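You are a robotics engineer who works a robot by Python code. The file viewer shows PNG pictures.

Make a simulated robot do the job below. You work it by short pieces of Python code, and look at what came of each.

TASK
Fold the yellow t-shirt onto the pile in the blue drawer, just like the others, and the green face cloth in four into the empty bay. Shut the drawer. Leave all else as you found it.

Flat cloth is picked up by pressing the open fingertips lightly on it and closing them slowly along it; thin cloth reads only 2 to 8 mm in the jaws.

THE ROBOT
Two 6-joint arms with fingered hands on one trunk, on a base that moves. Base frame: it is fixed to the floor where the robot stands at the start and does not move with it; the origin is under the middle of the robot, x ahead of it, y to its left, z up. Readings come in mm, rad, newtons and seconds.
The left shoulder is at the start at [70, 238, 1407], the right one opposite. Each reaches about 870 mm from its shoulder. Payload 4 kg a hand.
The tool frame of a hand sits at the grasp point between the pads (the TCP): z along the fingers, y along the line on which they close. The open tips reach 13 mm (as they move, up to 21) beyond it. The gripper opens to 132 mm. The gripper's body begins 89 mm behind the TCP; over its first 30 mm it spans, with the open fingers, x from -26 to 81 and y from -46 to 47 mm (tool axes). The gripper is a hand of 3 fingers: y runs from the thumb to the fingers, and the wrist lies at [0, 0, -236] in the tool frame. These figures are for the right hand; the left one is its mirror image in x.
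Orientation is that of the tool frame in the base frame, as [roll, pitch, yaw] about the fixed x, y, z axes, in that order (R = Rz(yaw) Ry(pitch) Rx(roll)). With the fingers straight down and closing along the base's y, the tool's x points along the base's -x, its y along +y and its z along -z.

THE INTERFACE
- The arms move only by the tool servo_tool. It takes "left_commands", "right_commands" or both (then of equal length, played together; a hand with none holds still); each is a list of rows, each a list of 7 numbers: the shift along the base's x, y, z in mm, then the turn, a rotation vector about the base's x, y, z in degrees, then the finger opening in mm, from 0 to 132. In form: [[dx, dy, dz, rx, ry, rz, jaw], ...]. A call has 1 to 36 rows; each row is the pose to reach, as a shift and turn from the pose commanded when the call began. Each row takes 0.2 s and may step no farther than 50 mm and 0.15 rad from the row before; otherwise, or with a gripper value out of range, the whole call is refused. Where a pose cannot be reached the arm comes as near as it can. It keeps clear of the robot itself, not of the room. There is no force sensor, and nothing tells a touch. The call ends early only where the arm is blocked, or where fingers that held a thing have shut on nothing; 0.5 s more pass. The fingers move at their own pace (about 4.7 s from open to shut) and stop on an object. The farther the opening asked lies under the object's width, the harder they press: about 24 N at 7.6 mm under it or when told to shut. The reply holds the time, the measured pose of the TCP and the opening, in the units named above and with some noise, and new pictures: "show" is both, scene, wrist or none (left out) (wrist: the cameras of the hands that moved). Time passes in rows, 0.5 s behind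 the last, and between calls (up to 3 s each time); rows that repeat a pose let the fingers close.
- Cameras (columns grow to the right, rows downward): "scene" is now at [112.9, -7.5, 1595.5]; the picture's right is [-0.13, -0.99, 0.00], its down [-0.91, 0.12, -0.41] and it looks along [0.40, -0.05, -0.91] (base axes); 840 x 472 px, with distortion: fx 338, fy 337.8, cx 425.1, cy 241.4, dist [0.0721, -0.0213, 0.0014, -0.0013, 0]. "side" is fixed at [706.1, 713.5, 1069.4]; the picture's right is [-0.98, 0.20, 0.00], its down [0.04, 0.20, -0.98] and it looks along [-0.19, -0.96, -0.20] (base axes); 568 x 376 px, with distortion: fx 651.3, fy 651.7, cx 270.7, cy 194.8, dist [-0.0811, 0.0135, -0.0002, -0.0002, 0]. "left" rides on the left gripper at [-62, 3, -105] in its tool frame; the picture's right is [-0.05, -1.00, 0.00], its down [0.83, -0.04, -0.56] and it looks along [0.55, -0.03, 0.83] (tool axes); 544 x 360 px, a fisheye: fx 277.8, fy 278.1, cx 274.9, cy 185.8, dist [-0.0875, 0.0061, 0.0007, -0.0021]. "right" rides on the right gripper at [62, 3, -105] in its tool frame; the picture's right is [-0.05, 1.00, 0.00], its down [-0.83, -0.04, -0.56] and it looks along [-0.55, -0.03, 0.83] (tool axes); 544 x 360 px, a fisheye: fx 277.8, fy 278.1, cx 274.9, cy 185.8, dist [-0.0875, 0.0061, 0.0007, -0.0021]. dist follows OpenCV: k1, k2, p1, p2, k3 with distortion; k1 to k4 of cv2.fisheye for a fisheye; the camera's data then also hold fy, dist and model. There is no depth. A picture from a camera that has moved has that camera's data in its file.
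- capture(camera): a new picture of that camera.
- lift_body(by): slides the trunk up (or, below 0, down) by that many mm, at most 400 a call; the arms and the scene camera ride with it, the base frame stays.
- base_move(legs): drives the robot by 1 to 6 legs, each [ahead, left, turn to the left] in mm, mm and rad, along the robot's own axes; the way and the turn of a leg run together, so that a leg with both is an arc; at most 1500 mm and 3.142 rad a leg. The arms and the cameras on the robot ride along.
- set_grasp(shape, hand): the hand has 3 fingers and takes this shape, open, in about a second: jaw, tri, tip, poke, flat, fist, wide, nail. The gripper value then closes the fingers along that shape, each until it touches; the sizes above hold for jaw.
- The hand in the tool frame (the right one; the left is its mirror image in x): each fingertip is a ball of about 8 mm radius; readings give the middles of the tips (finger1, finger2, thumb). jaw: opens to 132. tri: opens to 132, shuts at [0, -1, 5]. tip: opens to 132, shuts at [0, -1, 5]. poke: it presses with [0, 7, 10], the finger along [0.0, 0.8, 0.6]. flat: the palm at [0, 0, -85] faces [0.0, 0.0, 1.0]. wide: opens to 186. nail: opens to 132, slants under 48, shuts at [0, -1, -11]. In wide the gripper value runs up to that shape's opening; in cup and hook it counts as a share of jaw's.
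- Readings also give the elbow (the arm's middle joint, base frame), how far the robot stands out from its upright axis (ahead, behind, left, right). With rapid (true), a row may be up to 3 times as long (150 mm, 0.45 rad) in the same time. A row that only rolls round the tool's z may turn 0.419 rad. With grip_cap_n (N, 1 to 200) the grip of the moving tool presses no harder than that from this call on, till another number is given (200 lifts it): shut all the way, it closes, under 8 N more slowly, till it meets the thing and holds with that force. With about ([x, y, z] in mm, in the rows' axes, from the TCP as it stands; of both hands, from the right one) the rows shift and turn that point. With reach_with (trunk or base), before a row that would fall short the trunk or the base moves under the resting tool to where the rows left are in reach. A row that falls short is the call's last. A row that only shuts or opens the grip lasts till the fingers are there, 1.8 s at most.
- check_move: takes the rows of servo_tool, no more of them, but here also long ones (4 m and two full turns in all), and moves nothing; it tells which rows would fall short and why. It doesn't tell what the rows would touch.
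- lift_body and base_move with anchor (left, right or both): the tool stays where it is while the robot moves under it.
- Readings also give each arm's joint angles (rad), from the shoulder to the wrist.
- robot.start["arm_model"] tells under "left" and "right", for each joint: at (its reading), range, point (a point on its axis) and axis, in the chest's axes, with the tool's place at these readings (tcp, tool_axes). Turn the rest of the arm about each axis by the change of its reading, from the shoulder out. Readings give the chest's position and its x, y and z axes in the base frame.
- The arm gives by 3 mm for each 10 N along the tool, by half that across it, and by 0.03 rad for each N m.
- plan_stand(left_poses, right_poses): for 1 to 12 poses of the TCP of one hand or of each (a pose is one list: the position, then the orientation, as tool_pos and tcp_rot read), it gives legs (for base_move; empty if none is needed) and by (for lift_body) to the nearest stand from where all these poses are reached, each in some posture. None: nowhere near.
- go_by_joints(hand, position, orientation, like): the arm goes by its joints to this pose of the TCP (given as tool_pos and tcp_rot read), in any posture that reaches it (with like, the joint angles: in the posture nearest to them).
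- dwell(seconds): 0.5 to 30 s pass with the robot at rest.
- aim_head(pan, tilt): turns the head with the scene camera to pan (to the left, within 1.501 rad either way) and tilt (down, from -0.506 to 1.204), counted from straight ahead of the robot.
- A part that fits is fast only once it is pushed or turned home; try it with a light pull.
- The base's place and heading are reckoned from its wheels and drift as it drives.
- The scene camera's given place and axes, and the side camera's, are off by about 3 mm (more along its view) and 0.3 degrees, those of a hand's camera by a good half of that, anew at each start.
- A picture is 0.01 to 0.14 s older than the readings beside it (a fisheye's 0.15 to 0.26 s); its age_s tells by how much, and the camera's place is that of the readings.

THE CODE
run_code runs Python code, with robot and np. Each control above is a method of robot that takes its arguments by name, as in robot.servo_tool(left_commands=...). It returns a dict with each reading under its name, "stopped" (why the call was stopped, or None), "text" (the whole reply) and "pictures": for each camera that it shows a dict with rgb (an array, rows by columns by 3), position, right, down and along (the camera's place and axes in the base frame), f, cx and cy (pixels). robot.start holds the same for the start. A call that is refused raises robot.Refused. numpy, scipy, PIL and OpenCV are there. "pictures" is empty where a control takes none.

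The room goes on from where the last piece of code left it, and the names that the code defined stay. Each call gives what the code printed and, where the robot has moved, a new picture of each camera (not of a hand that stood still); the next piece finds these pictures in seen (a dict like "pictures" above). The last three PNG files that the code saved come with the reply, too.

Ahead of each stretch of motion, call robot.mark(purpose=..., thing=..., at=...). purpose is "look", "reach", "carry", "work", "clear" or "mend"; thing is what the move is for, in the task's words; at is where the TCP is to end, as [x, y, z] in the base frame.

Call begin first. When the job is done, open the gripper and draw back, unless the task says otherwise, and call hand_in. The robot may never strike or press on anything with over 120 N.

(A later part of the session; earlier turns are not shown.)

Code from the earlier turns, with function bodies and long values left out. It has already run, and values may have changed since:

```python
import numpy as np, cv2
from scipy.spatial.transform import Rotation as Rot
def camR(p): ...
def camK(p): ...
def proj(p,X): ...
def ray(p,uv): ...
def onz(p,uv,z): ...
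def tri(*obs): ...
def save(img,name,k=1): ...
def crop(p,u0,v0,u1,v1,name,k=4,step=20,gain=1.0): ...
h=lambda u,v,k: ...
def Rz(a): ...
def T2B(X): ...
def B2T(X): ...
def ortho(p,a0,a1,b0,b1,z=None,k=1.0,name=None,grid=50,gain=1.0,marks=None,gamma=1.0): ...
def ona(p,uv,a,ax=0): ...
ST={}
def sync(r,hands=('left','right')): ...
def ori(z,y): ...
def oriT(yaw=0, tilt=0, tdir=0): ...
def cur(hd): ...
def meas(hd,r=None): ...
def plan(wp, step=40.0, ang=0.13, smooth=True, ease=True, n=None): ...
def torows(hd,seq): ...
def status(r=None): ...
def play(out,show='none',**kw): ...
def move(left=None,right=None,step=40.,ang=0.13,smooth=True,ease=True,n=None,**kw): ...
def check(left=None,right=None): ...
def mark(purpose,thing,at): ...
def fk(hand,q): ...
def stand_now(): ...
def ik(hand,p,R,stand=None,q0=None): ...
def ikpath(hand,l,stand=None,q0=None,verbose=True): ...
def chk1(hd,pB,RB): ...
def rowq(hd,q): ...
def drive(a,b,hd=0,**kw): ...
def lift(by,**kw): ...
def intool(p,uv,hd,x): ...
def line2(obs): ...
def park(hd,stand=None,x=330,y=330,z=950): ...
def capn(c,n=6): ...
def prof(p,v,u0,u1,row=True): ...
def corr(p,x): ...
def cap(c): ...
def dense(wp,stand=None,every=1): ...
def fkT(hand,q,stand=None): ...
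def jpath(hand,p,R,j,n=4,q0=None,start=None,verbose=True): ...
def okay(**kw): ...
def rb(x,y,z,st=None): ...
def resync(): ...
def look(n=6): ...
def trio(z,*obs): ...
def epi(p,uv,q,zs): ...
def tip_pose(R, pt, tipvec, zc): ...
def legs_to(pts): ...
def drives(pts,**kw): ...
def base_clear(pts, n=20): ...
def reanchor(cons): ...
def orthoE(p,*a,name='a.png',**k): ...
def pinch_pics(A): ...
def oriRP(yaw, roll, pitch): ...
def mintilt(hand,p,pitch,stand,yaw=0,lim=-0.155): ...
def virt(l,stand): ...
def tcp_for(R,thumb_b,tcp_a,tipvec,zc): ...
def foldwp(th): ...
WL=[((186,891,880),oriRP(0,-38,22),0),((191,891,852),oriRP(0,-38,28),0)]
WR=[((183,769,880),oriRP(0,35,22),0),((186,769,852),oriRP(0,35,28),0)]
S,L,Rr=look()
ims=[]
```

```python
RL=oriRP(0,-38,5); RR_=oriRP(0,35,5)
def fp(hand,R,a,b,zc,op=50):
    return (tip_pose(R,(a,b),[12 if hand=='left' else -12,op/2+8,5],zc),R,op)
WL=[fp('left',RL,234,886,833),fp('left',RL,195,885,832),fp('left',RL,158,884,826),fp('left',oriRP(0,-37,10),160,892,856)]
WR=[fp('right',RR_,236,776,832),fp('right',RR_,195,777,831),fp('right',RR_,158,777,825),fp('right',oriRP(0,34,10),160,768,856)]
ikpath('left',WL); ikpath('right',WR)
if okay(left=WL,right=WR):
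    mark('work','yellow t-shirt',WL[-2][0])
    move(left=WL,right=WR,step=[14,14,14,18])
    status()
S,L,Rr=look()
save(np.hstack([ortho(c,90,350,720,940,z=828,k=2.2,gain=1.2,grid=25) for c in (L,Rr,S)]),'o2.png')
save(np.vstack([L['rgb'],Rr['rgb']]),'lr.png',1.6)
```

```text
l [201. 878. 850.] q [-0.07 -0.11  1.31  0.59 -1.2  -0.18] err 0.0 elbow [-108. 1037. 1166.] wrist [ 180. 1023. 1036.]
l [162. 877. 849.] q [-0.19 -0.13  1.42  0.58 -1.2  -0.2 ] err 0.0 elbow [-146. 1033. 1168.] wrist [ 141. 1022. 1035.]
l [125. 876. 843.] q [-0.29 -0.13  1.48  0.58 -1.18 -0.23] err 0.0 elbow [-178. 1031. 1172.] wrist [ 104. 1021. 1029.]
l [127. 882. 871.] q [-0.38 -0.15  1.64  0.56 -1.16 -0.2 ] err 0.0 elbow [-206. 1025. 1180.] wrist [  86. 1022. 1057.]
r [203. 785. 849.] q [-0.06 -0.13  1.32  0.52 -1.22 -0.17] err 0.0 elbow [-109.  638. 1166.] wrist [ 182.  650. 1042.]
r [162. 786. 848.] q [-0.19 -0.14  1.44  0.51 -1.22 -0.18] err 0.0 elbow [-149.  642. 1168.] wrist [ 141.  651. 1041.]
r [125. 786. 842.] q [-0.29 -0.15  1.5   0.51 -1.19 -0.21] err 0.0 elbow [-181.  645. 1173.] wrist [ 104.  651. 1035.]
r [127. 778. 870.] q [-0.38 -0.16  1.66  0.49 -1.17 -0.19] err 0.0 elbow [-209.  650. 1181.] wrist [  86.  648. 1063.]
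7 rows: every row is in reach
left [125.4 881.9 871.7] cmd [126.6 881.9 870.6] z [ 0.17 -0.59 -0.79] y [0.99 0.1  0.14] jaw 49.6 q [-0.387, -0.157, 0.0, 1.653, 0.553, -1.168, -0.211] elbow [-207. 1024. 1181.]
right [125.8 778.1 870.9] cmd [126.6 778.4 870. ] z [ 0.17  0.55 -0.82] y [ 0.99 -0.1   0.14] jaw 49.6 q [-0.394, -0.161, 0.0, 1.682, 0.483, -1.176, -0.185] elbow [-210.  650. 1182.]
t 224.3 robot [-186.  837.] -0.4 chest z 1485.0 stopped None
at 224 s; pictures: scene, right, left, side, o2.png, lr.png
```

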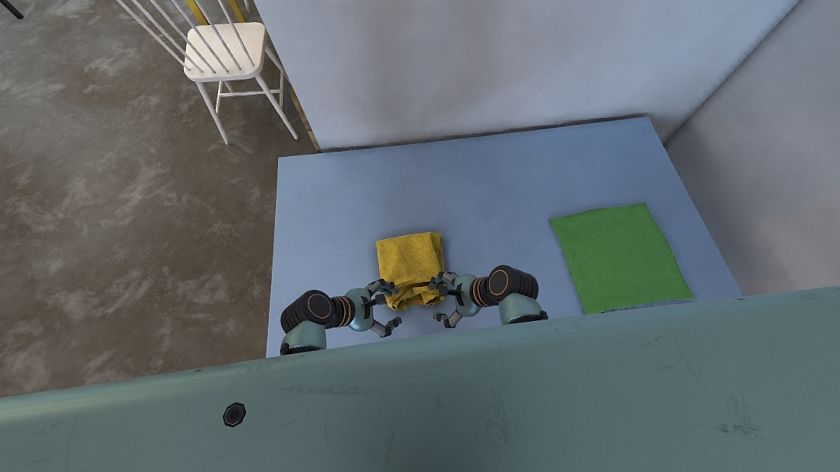

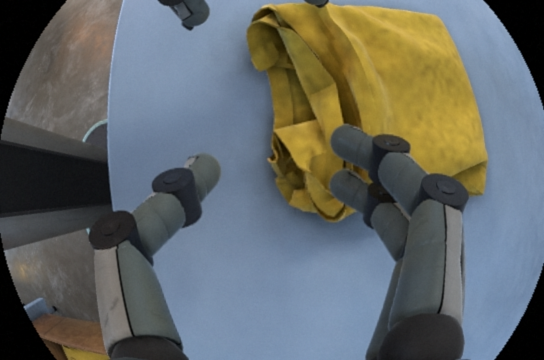

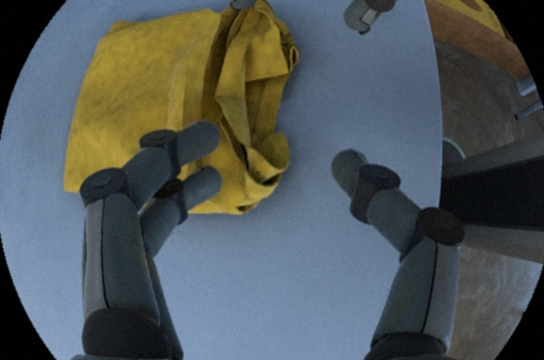

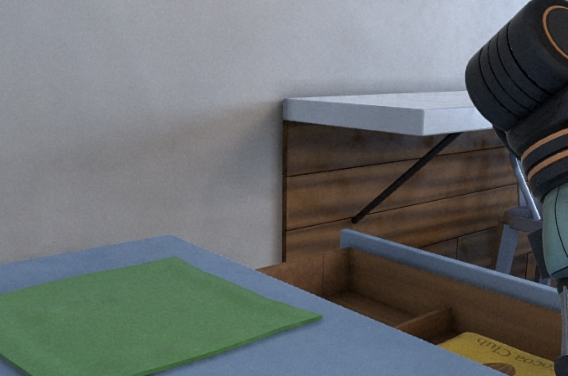

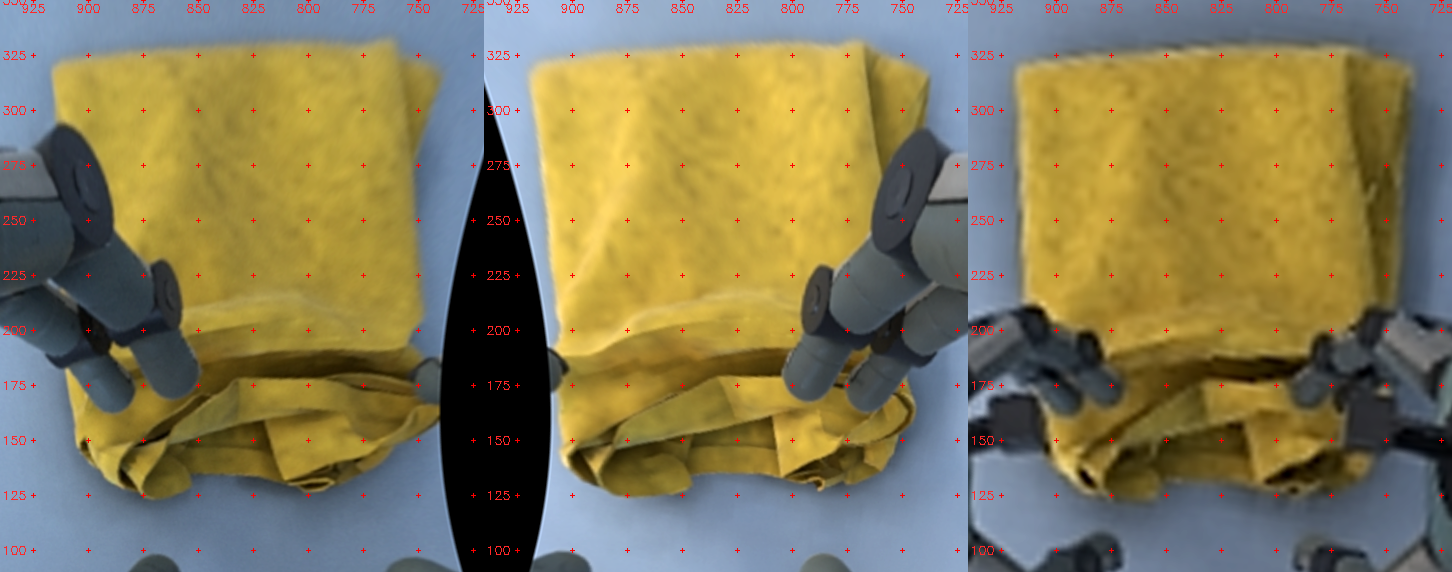

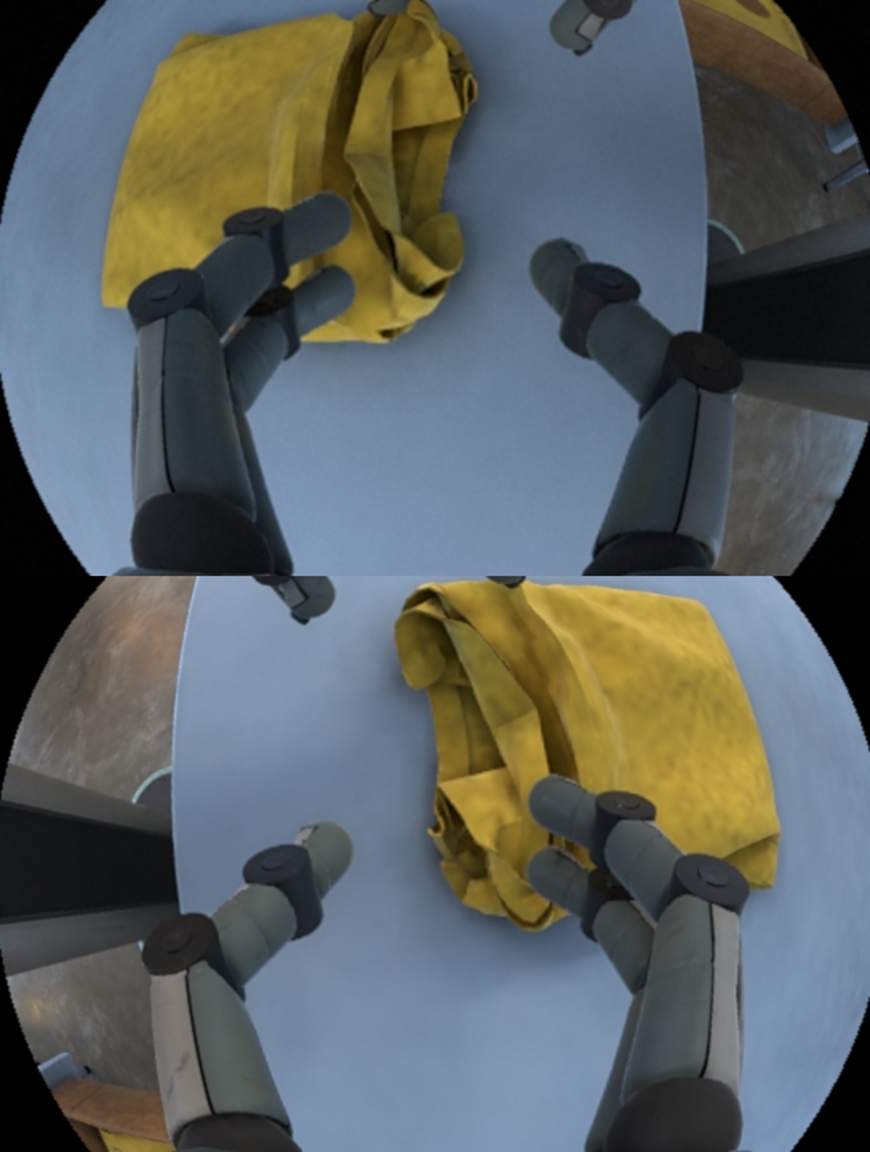

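```python
def oriPR(roll,psi,yaw=0):
    return Rz(np.radians(yaw))@Rot.from_euler('y',-psi,degrees=True).as_matrix()@Rot.from_euler('x',roll,degrees=True).as_matrix()@oriT(0)
def scoop(hand,b,a0,rho,ops=(56,51,46,41,36,31,26,21),dh=10,zt=800.3):
    s=-1 if hand=='left' else 1; out=[]
    for op in ops:
        d=op/2+8; psi=min(25,np.degrees(np.arcsin((dh+12*np.sin(np.radians(rho))*0.95+0.8)/(2*d))))
        R=oriPR(s*rho,psi); at=a0+(ops[0]-op)/2*0.95
        out.append((tip_pose(R,(at,b),[0,-d-0.5,4],zt),R,op))
    return out
sL=scoop('left',884,116,37); sR=scoop('right',775,118,34)
for hd,s in (('left',sL),('right',sR)):
    for p,R,op in s:
        d=op/2+8; print(hd[0],p.round(1),op,[(p+R@np.array(v,float)-[0,0,8]).round(0).tolist() for v in ([12,d,5],[-12,d,5],[0,-d,4])])
aL=[(sL[0][0]+[-4,2,34],sL[0][1],56),sL[0]]; aR=[(sR[0][0]+[-4,-2,34],sR[0][1],56),sR[0]]
ikpath('left',aL+sL[-1:]); ikpath('right',aR+sR[-1:])
ok=okay(left=aL+sL[1:],right=aR+sR[1:])
```

```text
l [150.6 886.4 820.3] 56 [[188.0, 893.0, 810.0], [185.0, 874.0, 824.0], [116.0, 884.0, 800.0]]
l [150.3 886.4 820.3] 51 [[186.0, 893.0, 810.0], [182.0, 874.0, 824.0], [119.0, 884.0, 800.0]]
l [150.  886.4 820.3] 46 [[183.0, 893.0, 810.0], [179.0, 874.0, 824.0], [121.0, 884.0, 800.0]]
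l [149.7 886.4 820.3] 41 [[180.0, 893.0, 810.0], [176.0, 874.0, 824.0], [124.0, 884.0, 800.0]]
l [149.3 886.4 820.3] 36 [[178.0, 893.0, 811.0], [173.0, 874.0, 824.0], [126.0, 884.0, 800.0]]
l [148.9 886.4 820.3] 31 [[175.0, 893.0, 811.0], [169.0, 874.0, 824.0], [128.0, 884.0, 800.0]]
l [148.4 886.4 820.2] 26 [[172.0, 893.0, 811.0], [166.0, 874.0, 824.0], [131.0, 884.0, 801.0]]
l [148.5 886.4 819.2] 21 [[170.0, 893.0, 809.0], [164.0, 874.0, 822.0], [133.0, 884.0, 801.0]]
r [152.7 772.8 820.2] 56 [[187.0, 786.0, 823.0], [190.0, 766.0, 810.0], [118.0, 775.0, 800.0]]
r [152.4 772.8 820.2] 51 [[184.0, 786.0, 823.0], [188.0, 766.0, 810.0], [121.0, 775.0, 800.0]]
r [152.1 772.8 820.2] 46 [[181.0, 786.0, 823.0], [185.0, 766.0, 810.0], [123.0, 775.0, 800.0]]
r [151.8 772.8 820.2] 41 [[178.0, 786.0, 823.0], [182.0, 766.0, 810.0], [126.0, 775.0, 800.0]]
r [151.4 772.8 820.2] 36 [[175.0, 786.0, 823.0], [180.0, 766.0, 811.0], [128.0, 775.0, 800.0]]
r [151.  772.8 820.2] 31 [[172.0, 786.0, 823.0], [177.0, 766.0, 811.0], [130.0, 775.0, 800.0]]
r [150.5 772.8 820.1] 26 [[169.0, 786.0, 823.0], [174.0, 766.0, 811.0], [133.0, 775.0, 801.0]]
r [150.4 772.8 819.3] 21 [[166.0, 786.0, 821.0], [172.0, 766.0, 809.0], [135.0, 775.0, 801.0]]
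l [147. 888. 854.] q [-0.31 -0.11  1.53  0.62 -1.1  -0.38] err 0.0 elbow [-186. 1037. 1173.] wrist [ 100. 1031. 1037.]
l [151. 886. 820.] q [-0.25 -0.1   1.36  0.67 -1.01 -0.45] err 0.0 elbow [-166. 1040. 1169.] wrist [ 104. 1029. 1003.]
l [148. 886. 819.] q [-0.32 -0.11  1.37  0.81 -0.84 -0.69] err 0.0 elbow [-189. 1040. 1174.] wrist [  69. 1029.  990.]
r [149. 771. 854.] q [-0.31 -0.12  1.55  0.56 -1.11 -0.34] err 0.0 elbow [-188.  636. 1173.] wrist [ 102.  639. 1045.]
r [153. 773. 820.] q [-0.25 -0.11  1.38  0.6  -1.02 -0.41] err 0.0 elbow [-168.  633. 1169.] wrist [ 106.  641. 1011.]
r [150. 773. 819.] q [-0.33 -0.11  1.4   0.73 -0.83 -0.64] err 0.0 elbow [-195.  633. 1174.] wrist [ 68. 641. 997.]
5 rows: every row is in reach
at 224 s; pictures: scene, side
```

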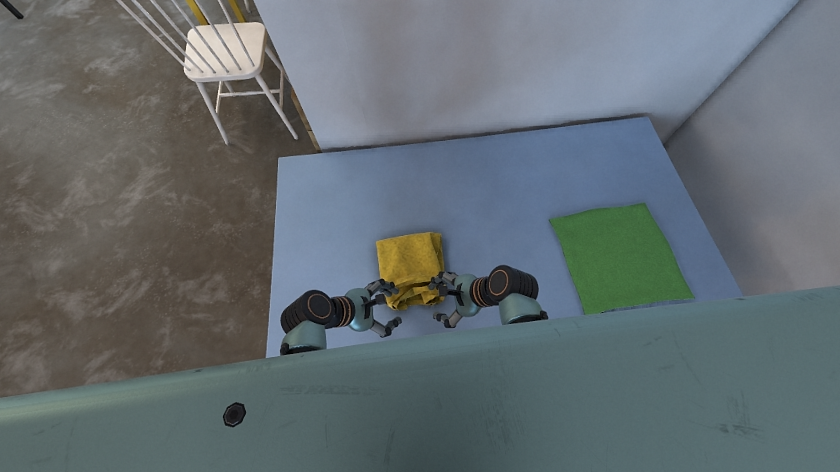

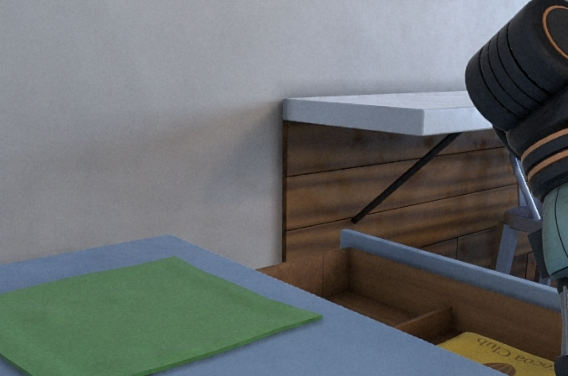

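```python
sL=scoop('left',884,116,35); sR=scoop('right',775,118,32)
aL=[(sL[0][0]+[-4,2,34],sL[0][1],56),sL[0]]; aR=[(sR[0][0]+[-4,-2,34],sR[0][1],56),sR[0]]
if okay(left=aL+sL[1:],right=aR+sR[1:]):
    mark('reach','yellow t-shirt',sL[0][0])
    move(left=aL,right=aR,step=[18,11])
    status(); print(ST['r']['left_fingertips'],ST['r']['right_fingertips'])
S,L,Rr=look()
save(np.vstack([L['rgb'],Rr['rgb']]),'lr.png',1.6)
```

```text
5 rows: every row is in reach
left [149.6 886.  823.1] cmd [150.6 886.3 820.3] z [ 0.2  -0.57 -0.8 ] y [ 0.97 -0.    0.24] jaw 54.4 q [-0.264, -0.129, 0.0, 1.398, 0.595, -1.018, -0.414] elbow [-170. 1033. 1171.]
right [152.2 772.1 823.4] cmd [152.7 772.9 820.1] z [ 0.2   0.53 -0.82] y [ 0.97 -0.    0.23] jaw 54.4 q [-0.269, -0.124, 0.0, 1.429, 0.536, -1.025, -0.363] elbow [-172.  637. 1171.]
t 226.0 robot [-186.  837.] -0.4 chest z 1485.3 stopped None
[[-12.1, 34.8, 4.7], [11.9, 35.0, 4.5], [-0.2, -36.1, 4.2]] [[11.6, 35.9, 5.0], [-12.0, 36.4, 5.4], [0.1, -35.2, 3.8]]
at 226 s; pictures: scene, right, left, side, lr.png
```

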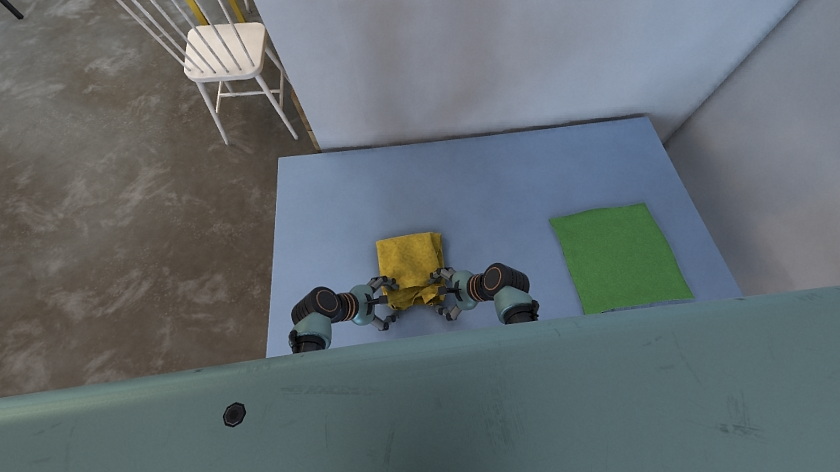

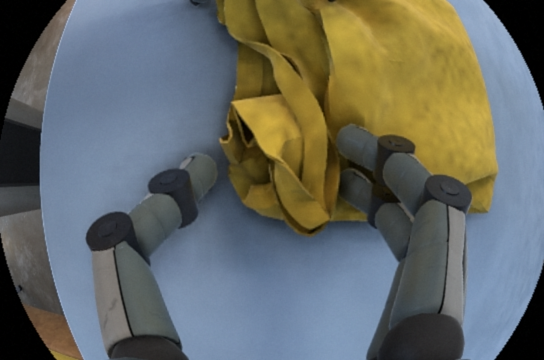

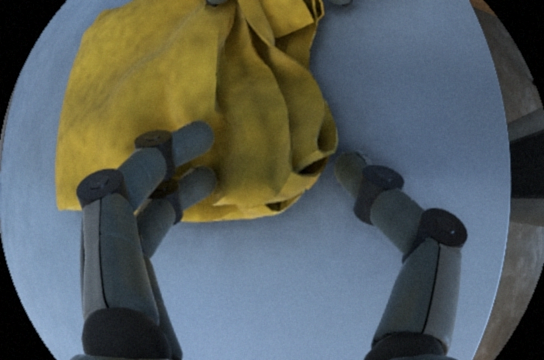

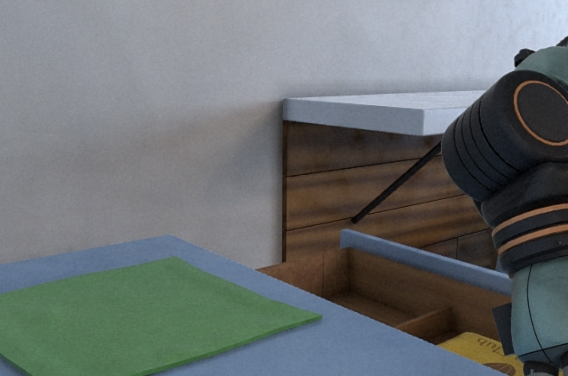

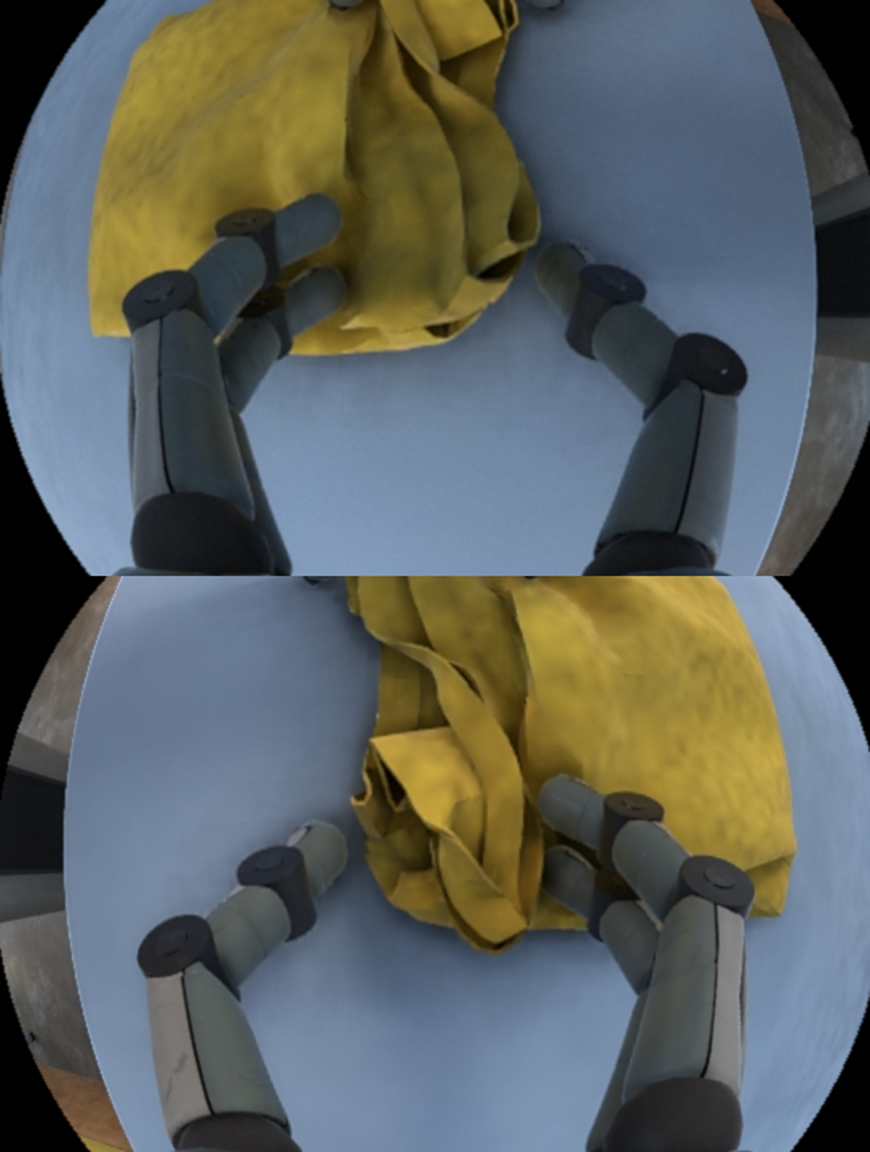

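```python
dz=np.array([0,0,-1.5])
out={'left':[(p+dz,R,j) for p,R,j in sL[1:]],'right':[(p+dz,R,j) for p,R,j in sR[1:]]}
out['left'].append((sL[-1][0]+[0,0,0.5],sL[-1][1],15)); out['right'].append((sR[-1][0]+[0,0,0.5],sR[-1][1],15))
out['left'].append((sL[-1][0]+[0,0,1.5],sL[-1][1],0)); out['right'].append((sR[-1][0]+[0,0,1.5],sR[-1][1],0))
out['left'].append(out['left'][-1]); out['right'].append(out['right'][-1])
play(out)
status(); print(ST['r']['left_fingertips'],ST['r']['right_fingertips'])
S,L,Rr=look()
save(np.vstack([L['rgb'],Rr['rgb']]),'lr.png',1.6)
crop(S,340,210,480,340,'sc.png',k=7,step=0,gain=1.2)
```

```text
left [148.  886.4 822.1] cmd [148.5 886.3 820.8] z [ 0.34 -0.58 -0.74] y [0.91 0.   0.42] jaw 12.8 q [-0.347, -0.127, 0.0, 1.412, 0.735, -0.834, -0.644] elbow [-195. 1033. 1176.]
right [149.9 772.2 821.9] cmd [150.4 772.9 820.9] z [ 0.36  0.53 -0.77] y [ 0.91 -0.    0.42] jaw 14.7 q [-0.361, -0.127, 0.0, 1.447, 0.661, -0.819, -0.592] elbow [-200.  640. 1177.]
t 228.6 robot [-186.  837.] -0.4 chest z 1485.0 stopped None
[[-12.5, 11.0, 4.1], [11.8, 13.7, 4.1], [0.4, -10.1, 1.8]] [[12.0, 12.0, 3.5], [-11.5, 14.5, 4.6], [0.0, -9.4, 0.9]]
at 229 s; pictures: scene, right, left, side, lr.png, sc.png
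```

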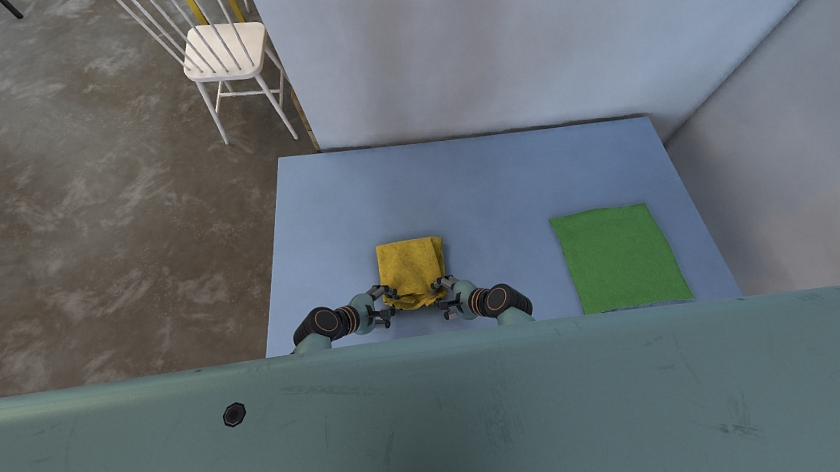

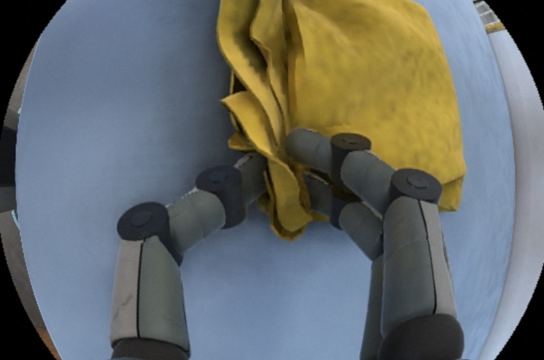

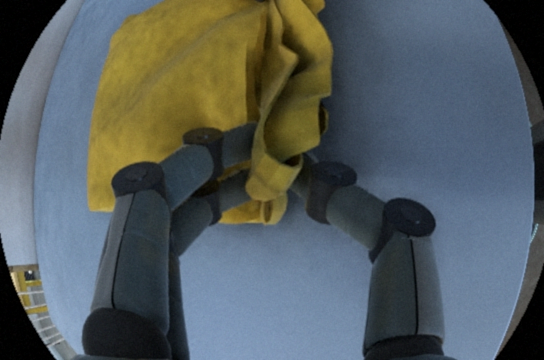

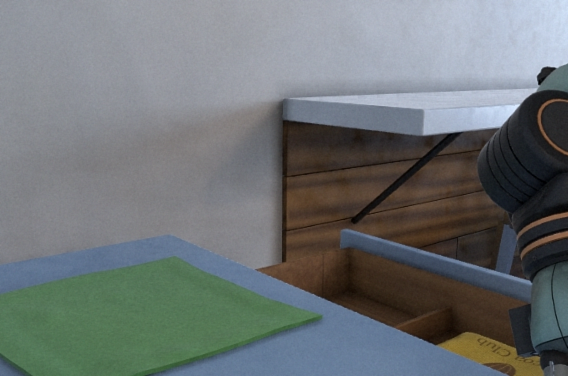

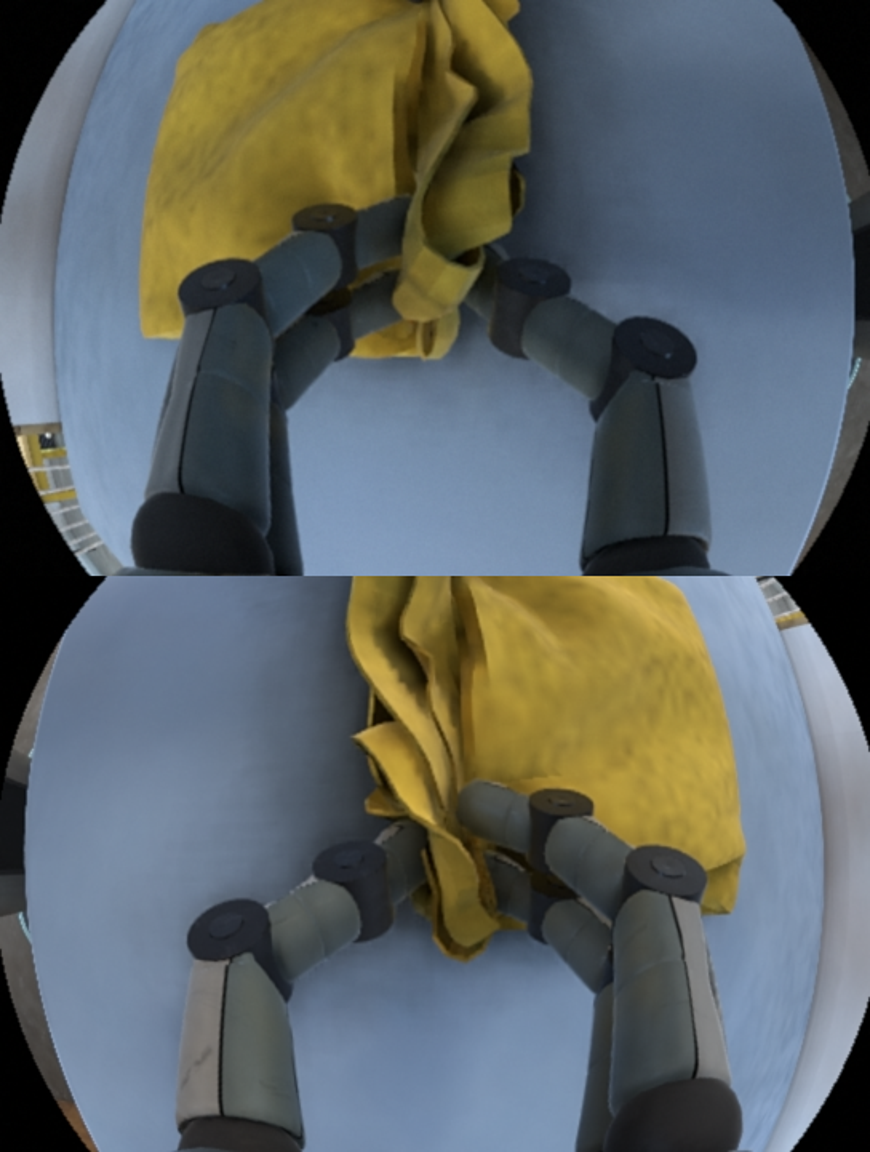

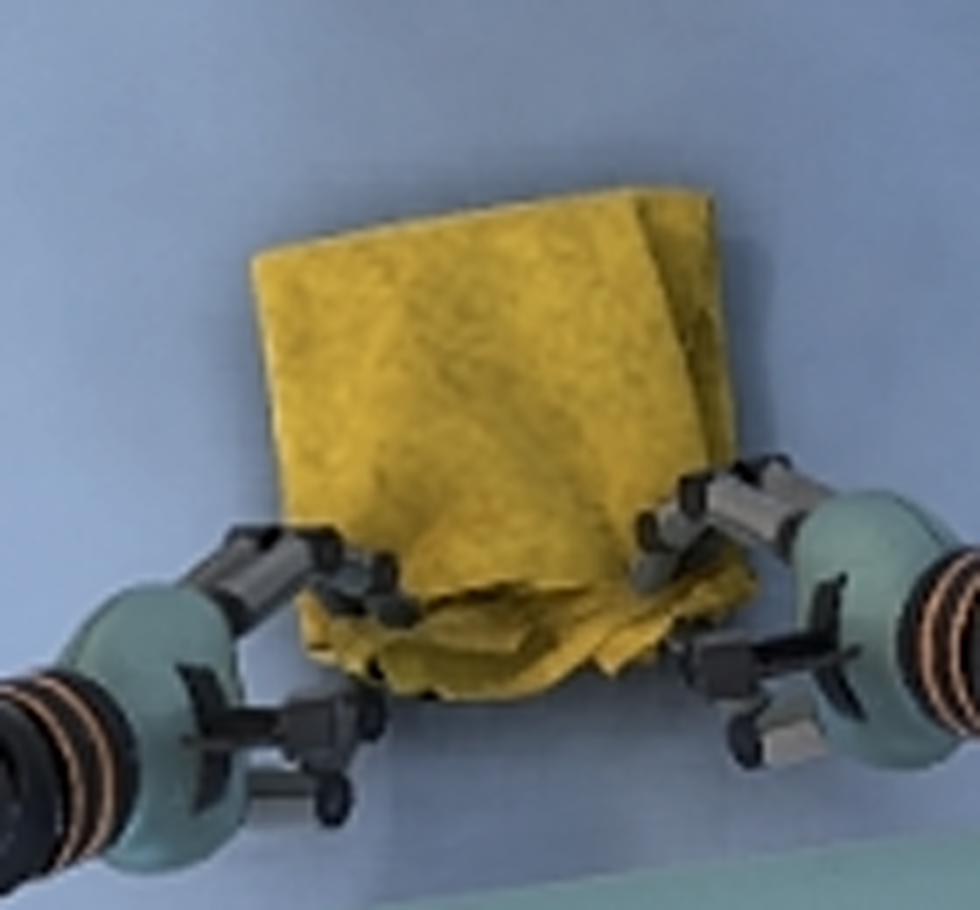

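```python
WL=[((152,886.4,850),oriPR(-36,21),0),((172,886.4,897),oriPR(-37,14),0)]
WR=[((154,772.2,850),oriPR(33,21),0),((174,772.2,897),oriPR(34,14),0)]
if okay(left=WL,right=WR):
    mark('carry','yellow t-shirt',(-65,535,745))
    move(left=WL,right=WR,step=[14,20])
    status(); print(ST['r']['left_fingertips'],ST['r']['right_fingertips'])
S,L,Rr=look()
save(np.vstack([L['rgb'],Rr['rgb']]),'lr.png',1.6)
crop(S,340,210,480,340,'sc.png',k=7,step=0,gain=1.2)
```

```text
4 rows: every row is in reach
left [172.1 886.3 897.8] cmd [172.  886.4 897. ] z [ 0.2  -0.6  -0.78] y [0.97 0.   0.24] jaw 8.5 q [-0.293, -0.141, 0.0, 1.667, 0.557, -1.227, -0.286] elbow [-179. 1028. 1173.]
right [173.3 771.7 898.3] cmd [174.  772.2 897. ] z [ 0.2   0.56 -0.8 ] y [ 0.97 -0.    0.24] jaw 9.2 q [-0.298, -0.134, 0.0, 1.696, 0.506, -1.237, -0.255] elbow [-181.  642. 1173.]
t 230.3 robot [-186.  837.] -0.4 chest z 1485.0 stopped None
[[-12.5, 11.0, 4.1], [12.2, 13.1, 3.6], [0.3, -10.3, 2.7]] [[11.6, 10.1, 4.2], [-12.2, 11.9, 4.5], [-0.9, -8.1, 2.5]]
at 231 s; pictures: scene, right, left, side, lr.png, sc.png
```

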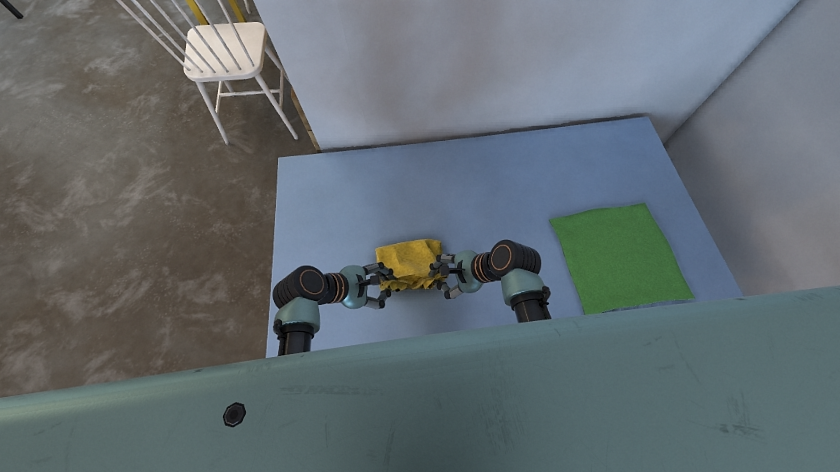

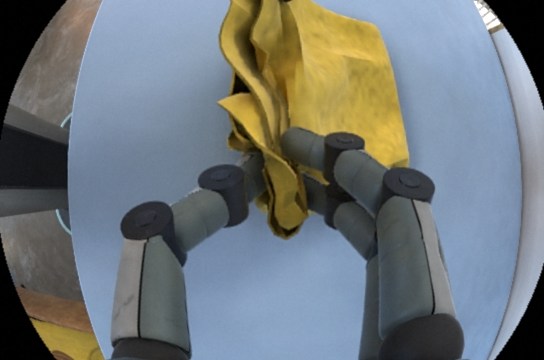

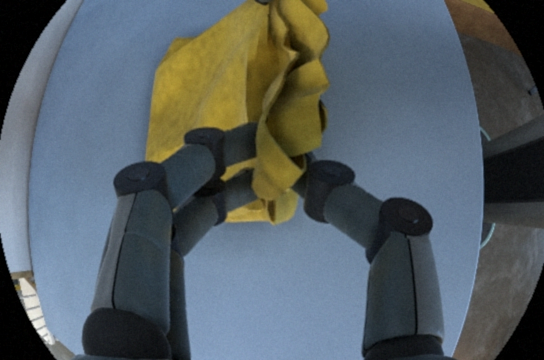

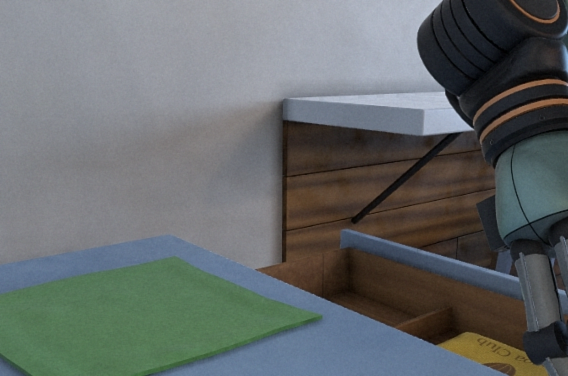

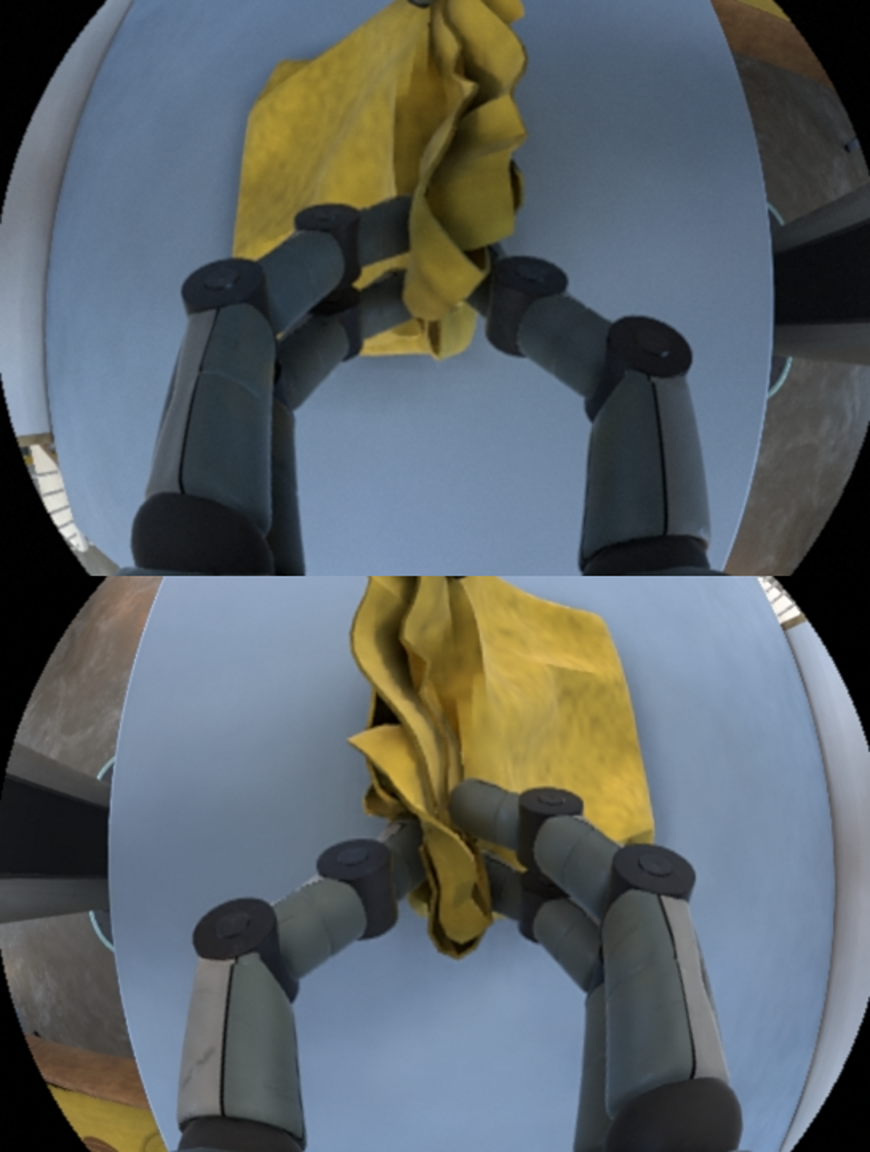

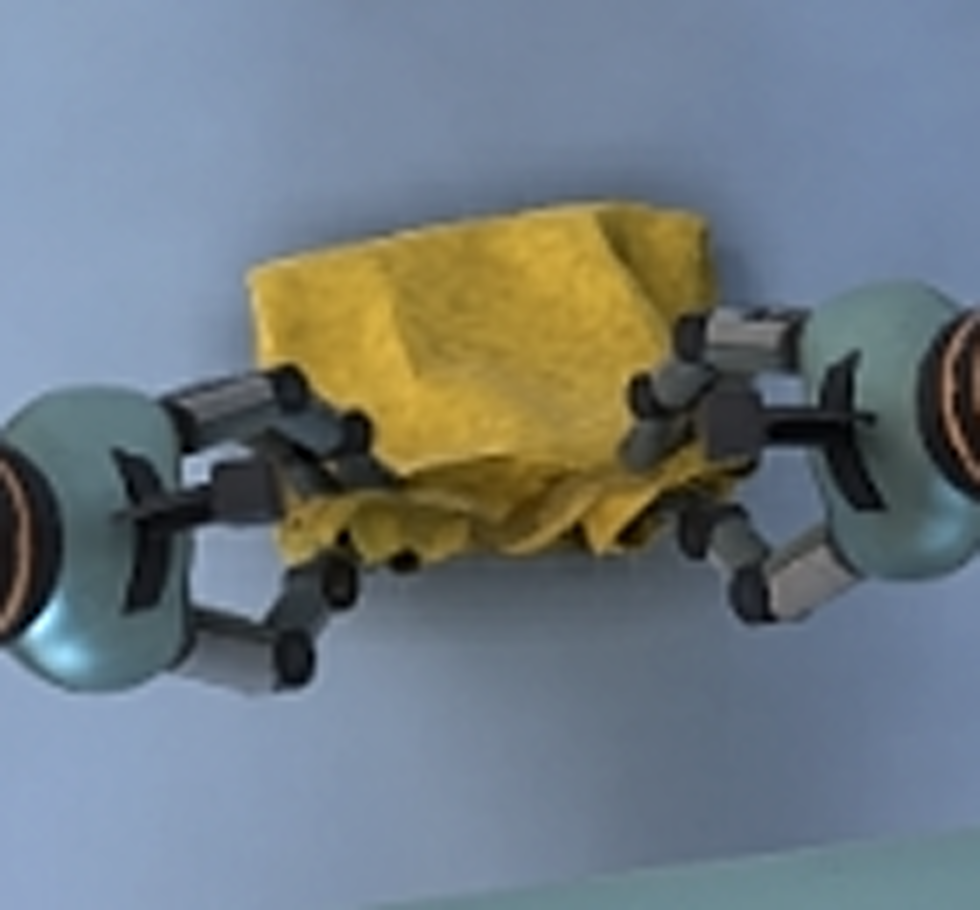

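```python
WL=[((222,887,975),oriPR(-38,8),0),((258,888,1040),oriPR(-38,3),0)]
WR=[((223,772,975),oriPR(35,8),0),((259,772,1040),oriPR(36,3),0)]
ikpath('left',WL); ikpath('right',WR)
if okay(left=WL,right=WR):
    move(left=WL,right=WR,step=[28,28])
    status(); print(ST['r']['left_fingertips'],ST['r']['right_fingertips'])
S,L,Rr=look()
save(np.vstack([L['rgb'],Rr['rgb']]),'lr.png',1.6)
crop(S,330,190,490,330,'sc.png',k=6,step=0,gain=1.2)
```

```text
l [222 887 975] q [-0.11 -0.13  1.75  0.53 -1.53 -0.06] err 0.0 elbow [-121. 1031. 1166.] wrist [ 196. 1033. 1159.]
l [ 258  888 1040] q [ 0.07 -0.13  1.77  0.54 -1.75  0.12] err 0.0 elbow [ -64. 1031. 1171.] wrist [ 248. 1034. 1226.]
r [223 772 975] q [-0.1  -0.14  1.77  0.47 -1.55 -0.05] err 0.0 elbow [-121.  643. 1167.] wrist [ 196.  636. 1167.]
r [ 259  772 1040] q [ 0.08 -0.13  1.77  0.51 -1.78  0.11] err 0.0 elbow [ -62.  639. 1171.] wrist [ 249.  633. 1231.]
6 rows: every row is in reach
left [ 257.7  887.6 1041.3] cmd [ 258.  888. 1040.] z [ 0.04 -0.62 -0.79] y [ 1.   -0.    0.05] jaw 8.5 q [0.065, -0.141, 0.0, 1.784, 0.536, -1.765, 0.115] elbow [ -65. 1029. 1171.]
right [ 258.9  771.5 1040.8] cmd [ 259.  772. 1040.] z [ 0.04  0.59 -0.81] y [1.   0.   0.05] jaw 6.8 q [0.072, -0.124, 0.0, 1.792, 0.52, -1.78, 0.119] elbow [ -63.  638. 1170.]
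t 232.6 robot [-186.  837.] -0.4 chest z 1485.0 stopped None
[[-12.5, 11.0, 4.1], [11.7, 11.4, 3.7], [0.3, -10.3, 2.7]] [[11.5, 9.7, 4.7], [-12.0, 11.7, 5.2], [0.7, -8.0, 2.9]]
at 233 s; pictures: scene, right, left, side, lr.png, sc.png
```

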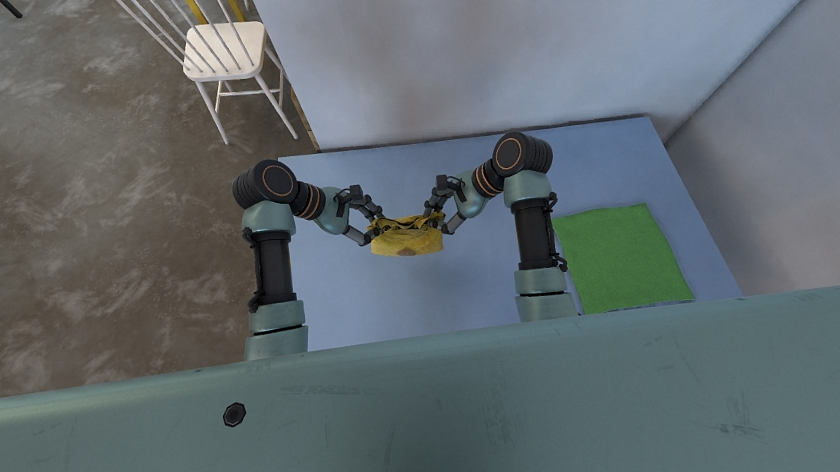

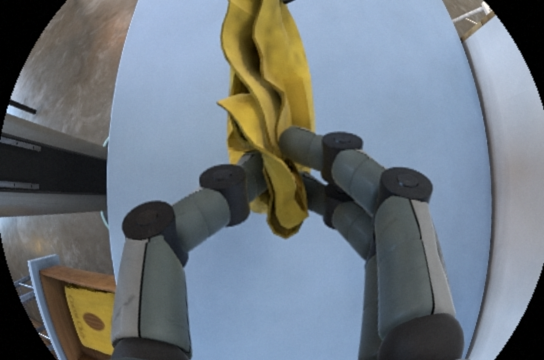

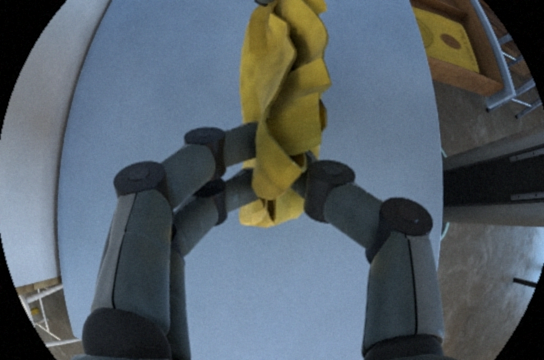

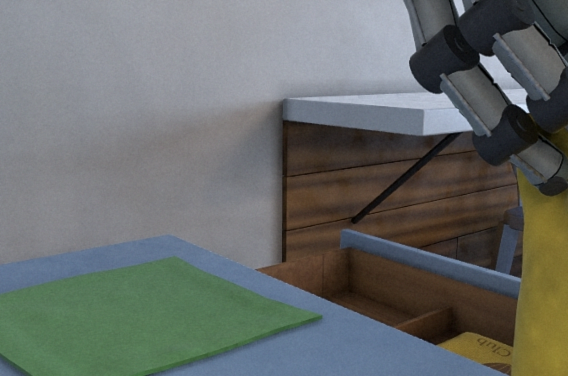

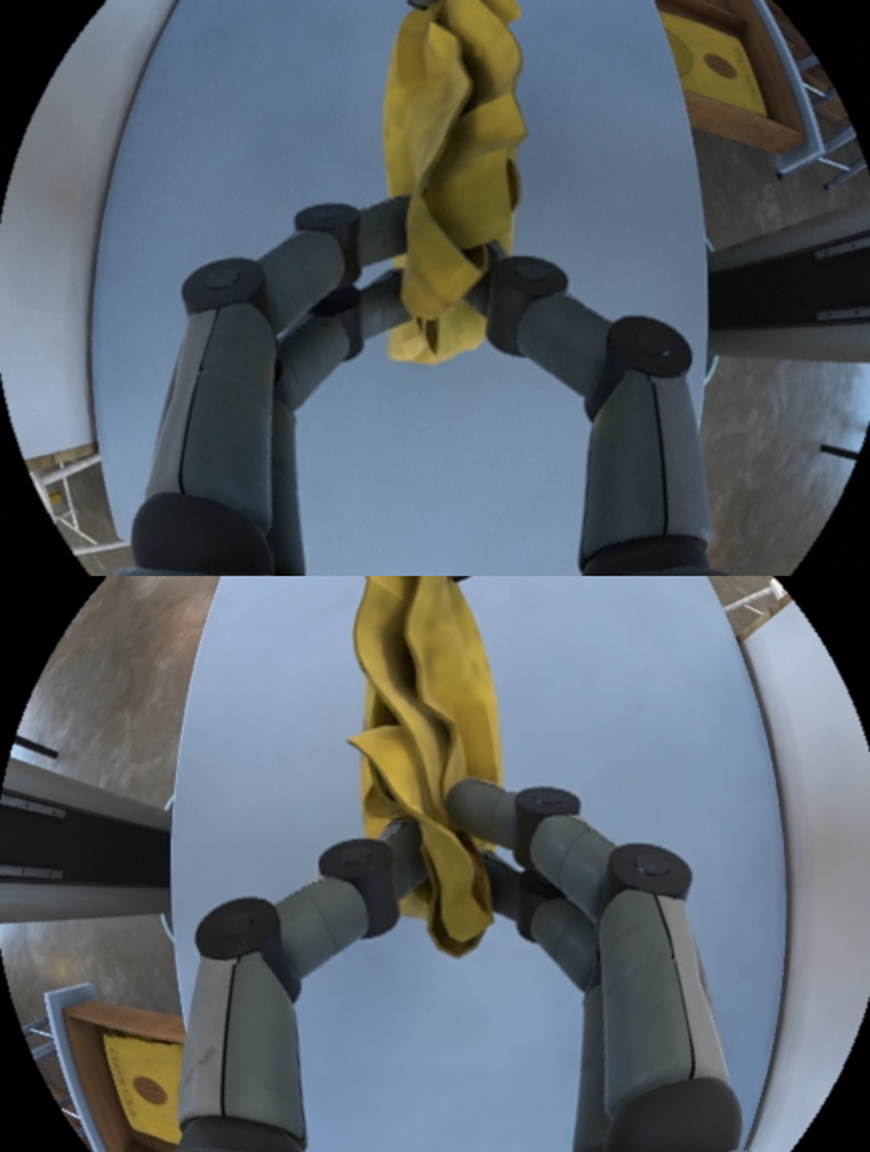

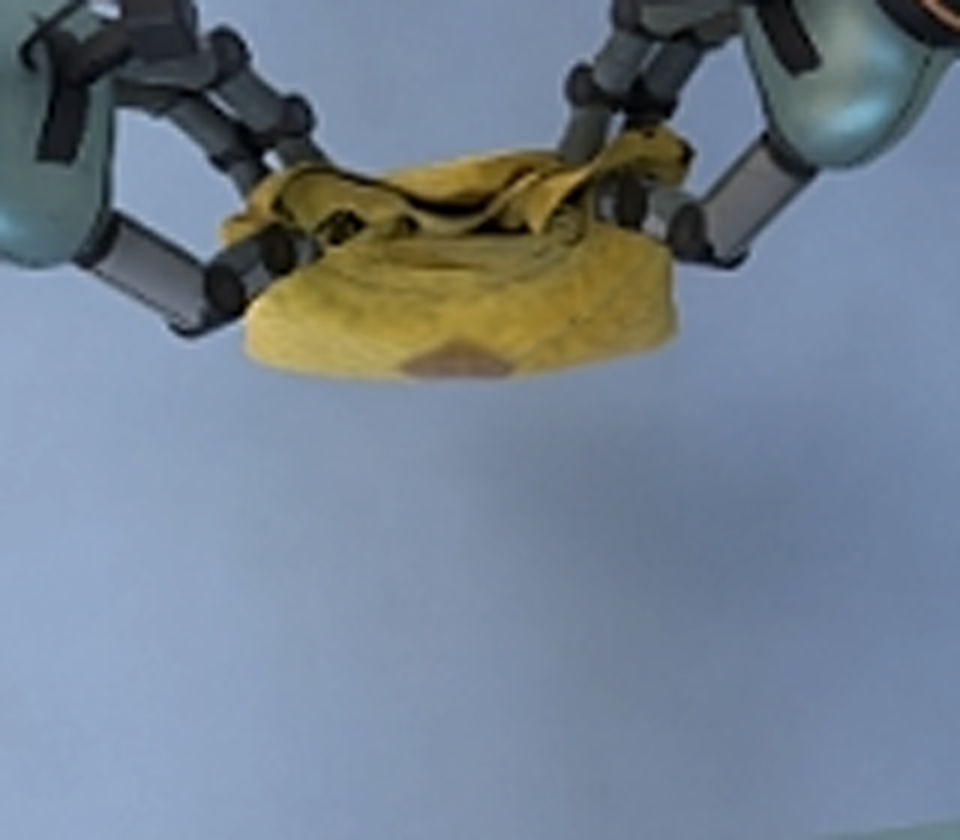

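```python
r=drives([(-450,780,0),(-610,481,0)]); resync()
print(ST['r']['left_fingertips'],ST['r']['right_fingertips'])
S,L,Rr=look()
ortho(S,-420,720,-50,1250,z=801,k=0.8,name='o1.png')
ortho(S,-400,50,40,680,z=705,k=1.8,name='o2.png',gain=1.2,grid=50)
```

```text
[[-263.62, -58.15, 0.01], [-160.0, -299.0, 0.0]]
left [-172.8  533.1 1040. ] cmd [-172.8  533.1 1040. ] z [ 0.04 -0.62 -0.78] y [ 1.   -0.    0.05] jaw 8.5 q [0.066, -0.14, 0.0, 1.782, 0.536, -1.763, 0.115] elbow [-497.  672. 1171.]
right [-172.3  417.  1040.5] cmd [-172.3  417.  1040.5] z [ 0.04  0.58 -0.81] y [ 1.   -0.    0.05] jaw 6.8 q [0.072, -0.126, 0.0, 1.794, 0.513, -1.782, 0.119] elbow [-497.  282. 1170.]
t 238.7 robot [-619.  477.] -0.2 chest z 1485.0 stopped None
resync left [ 0.7 -0.3 -0.1] 0.09
resync right [-0.4 -2.2 -0. ] 0.17
[[-12.5, 11.0, 4.1], [11.7, 11.4, 3.7], [0.3, -10.3, 2.7]] [[11.5, 9.7, 4.7], [-12.0, 11.7, 5.2], [0.7, -8.0, 2.9]]
at 239 s; pictures: scene, right, left, side, o1.png, o2.png
```

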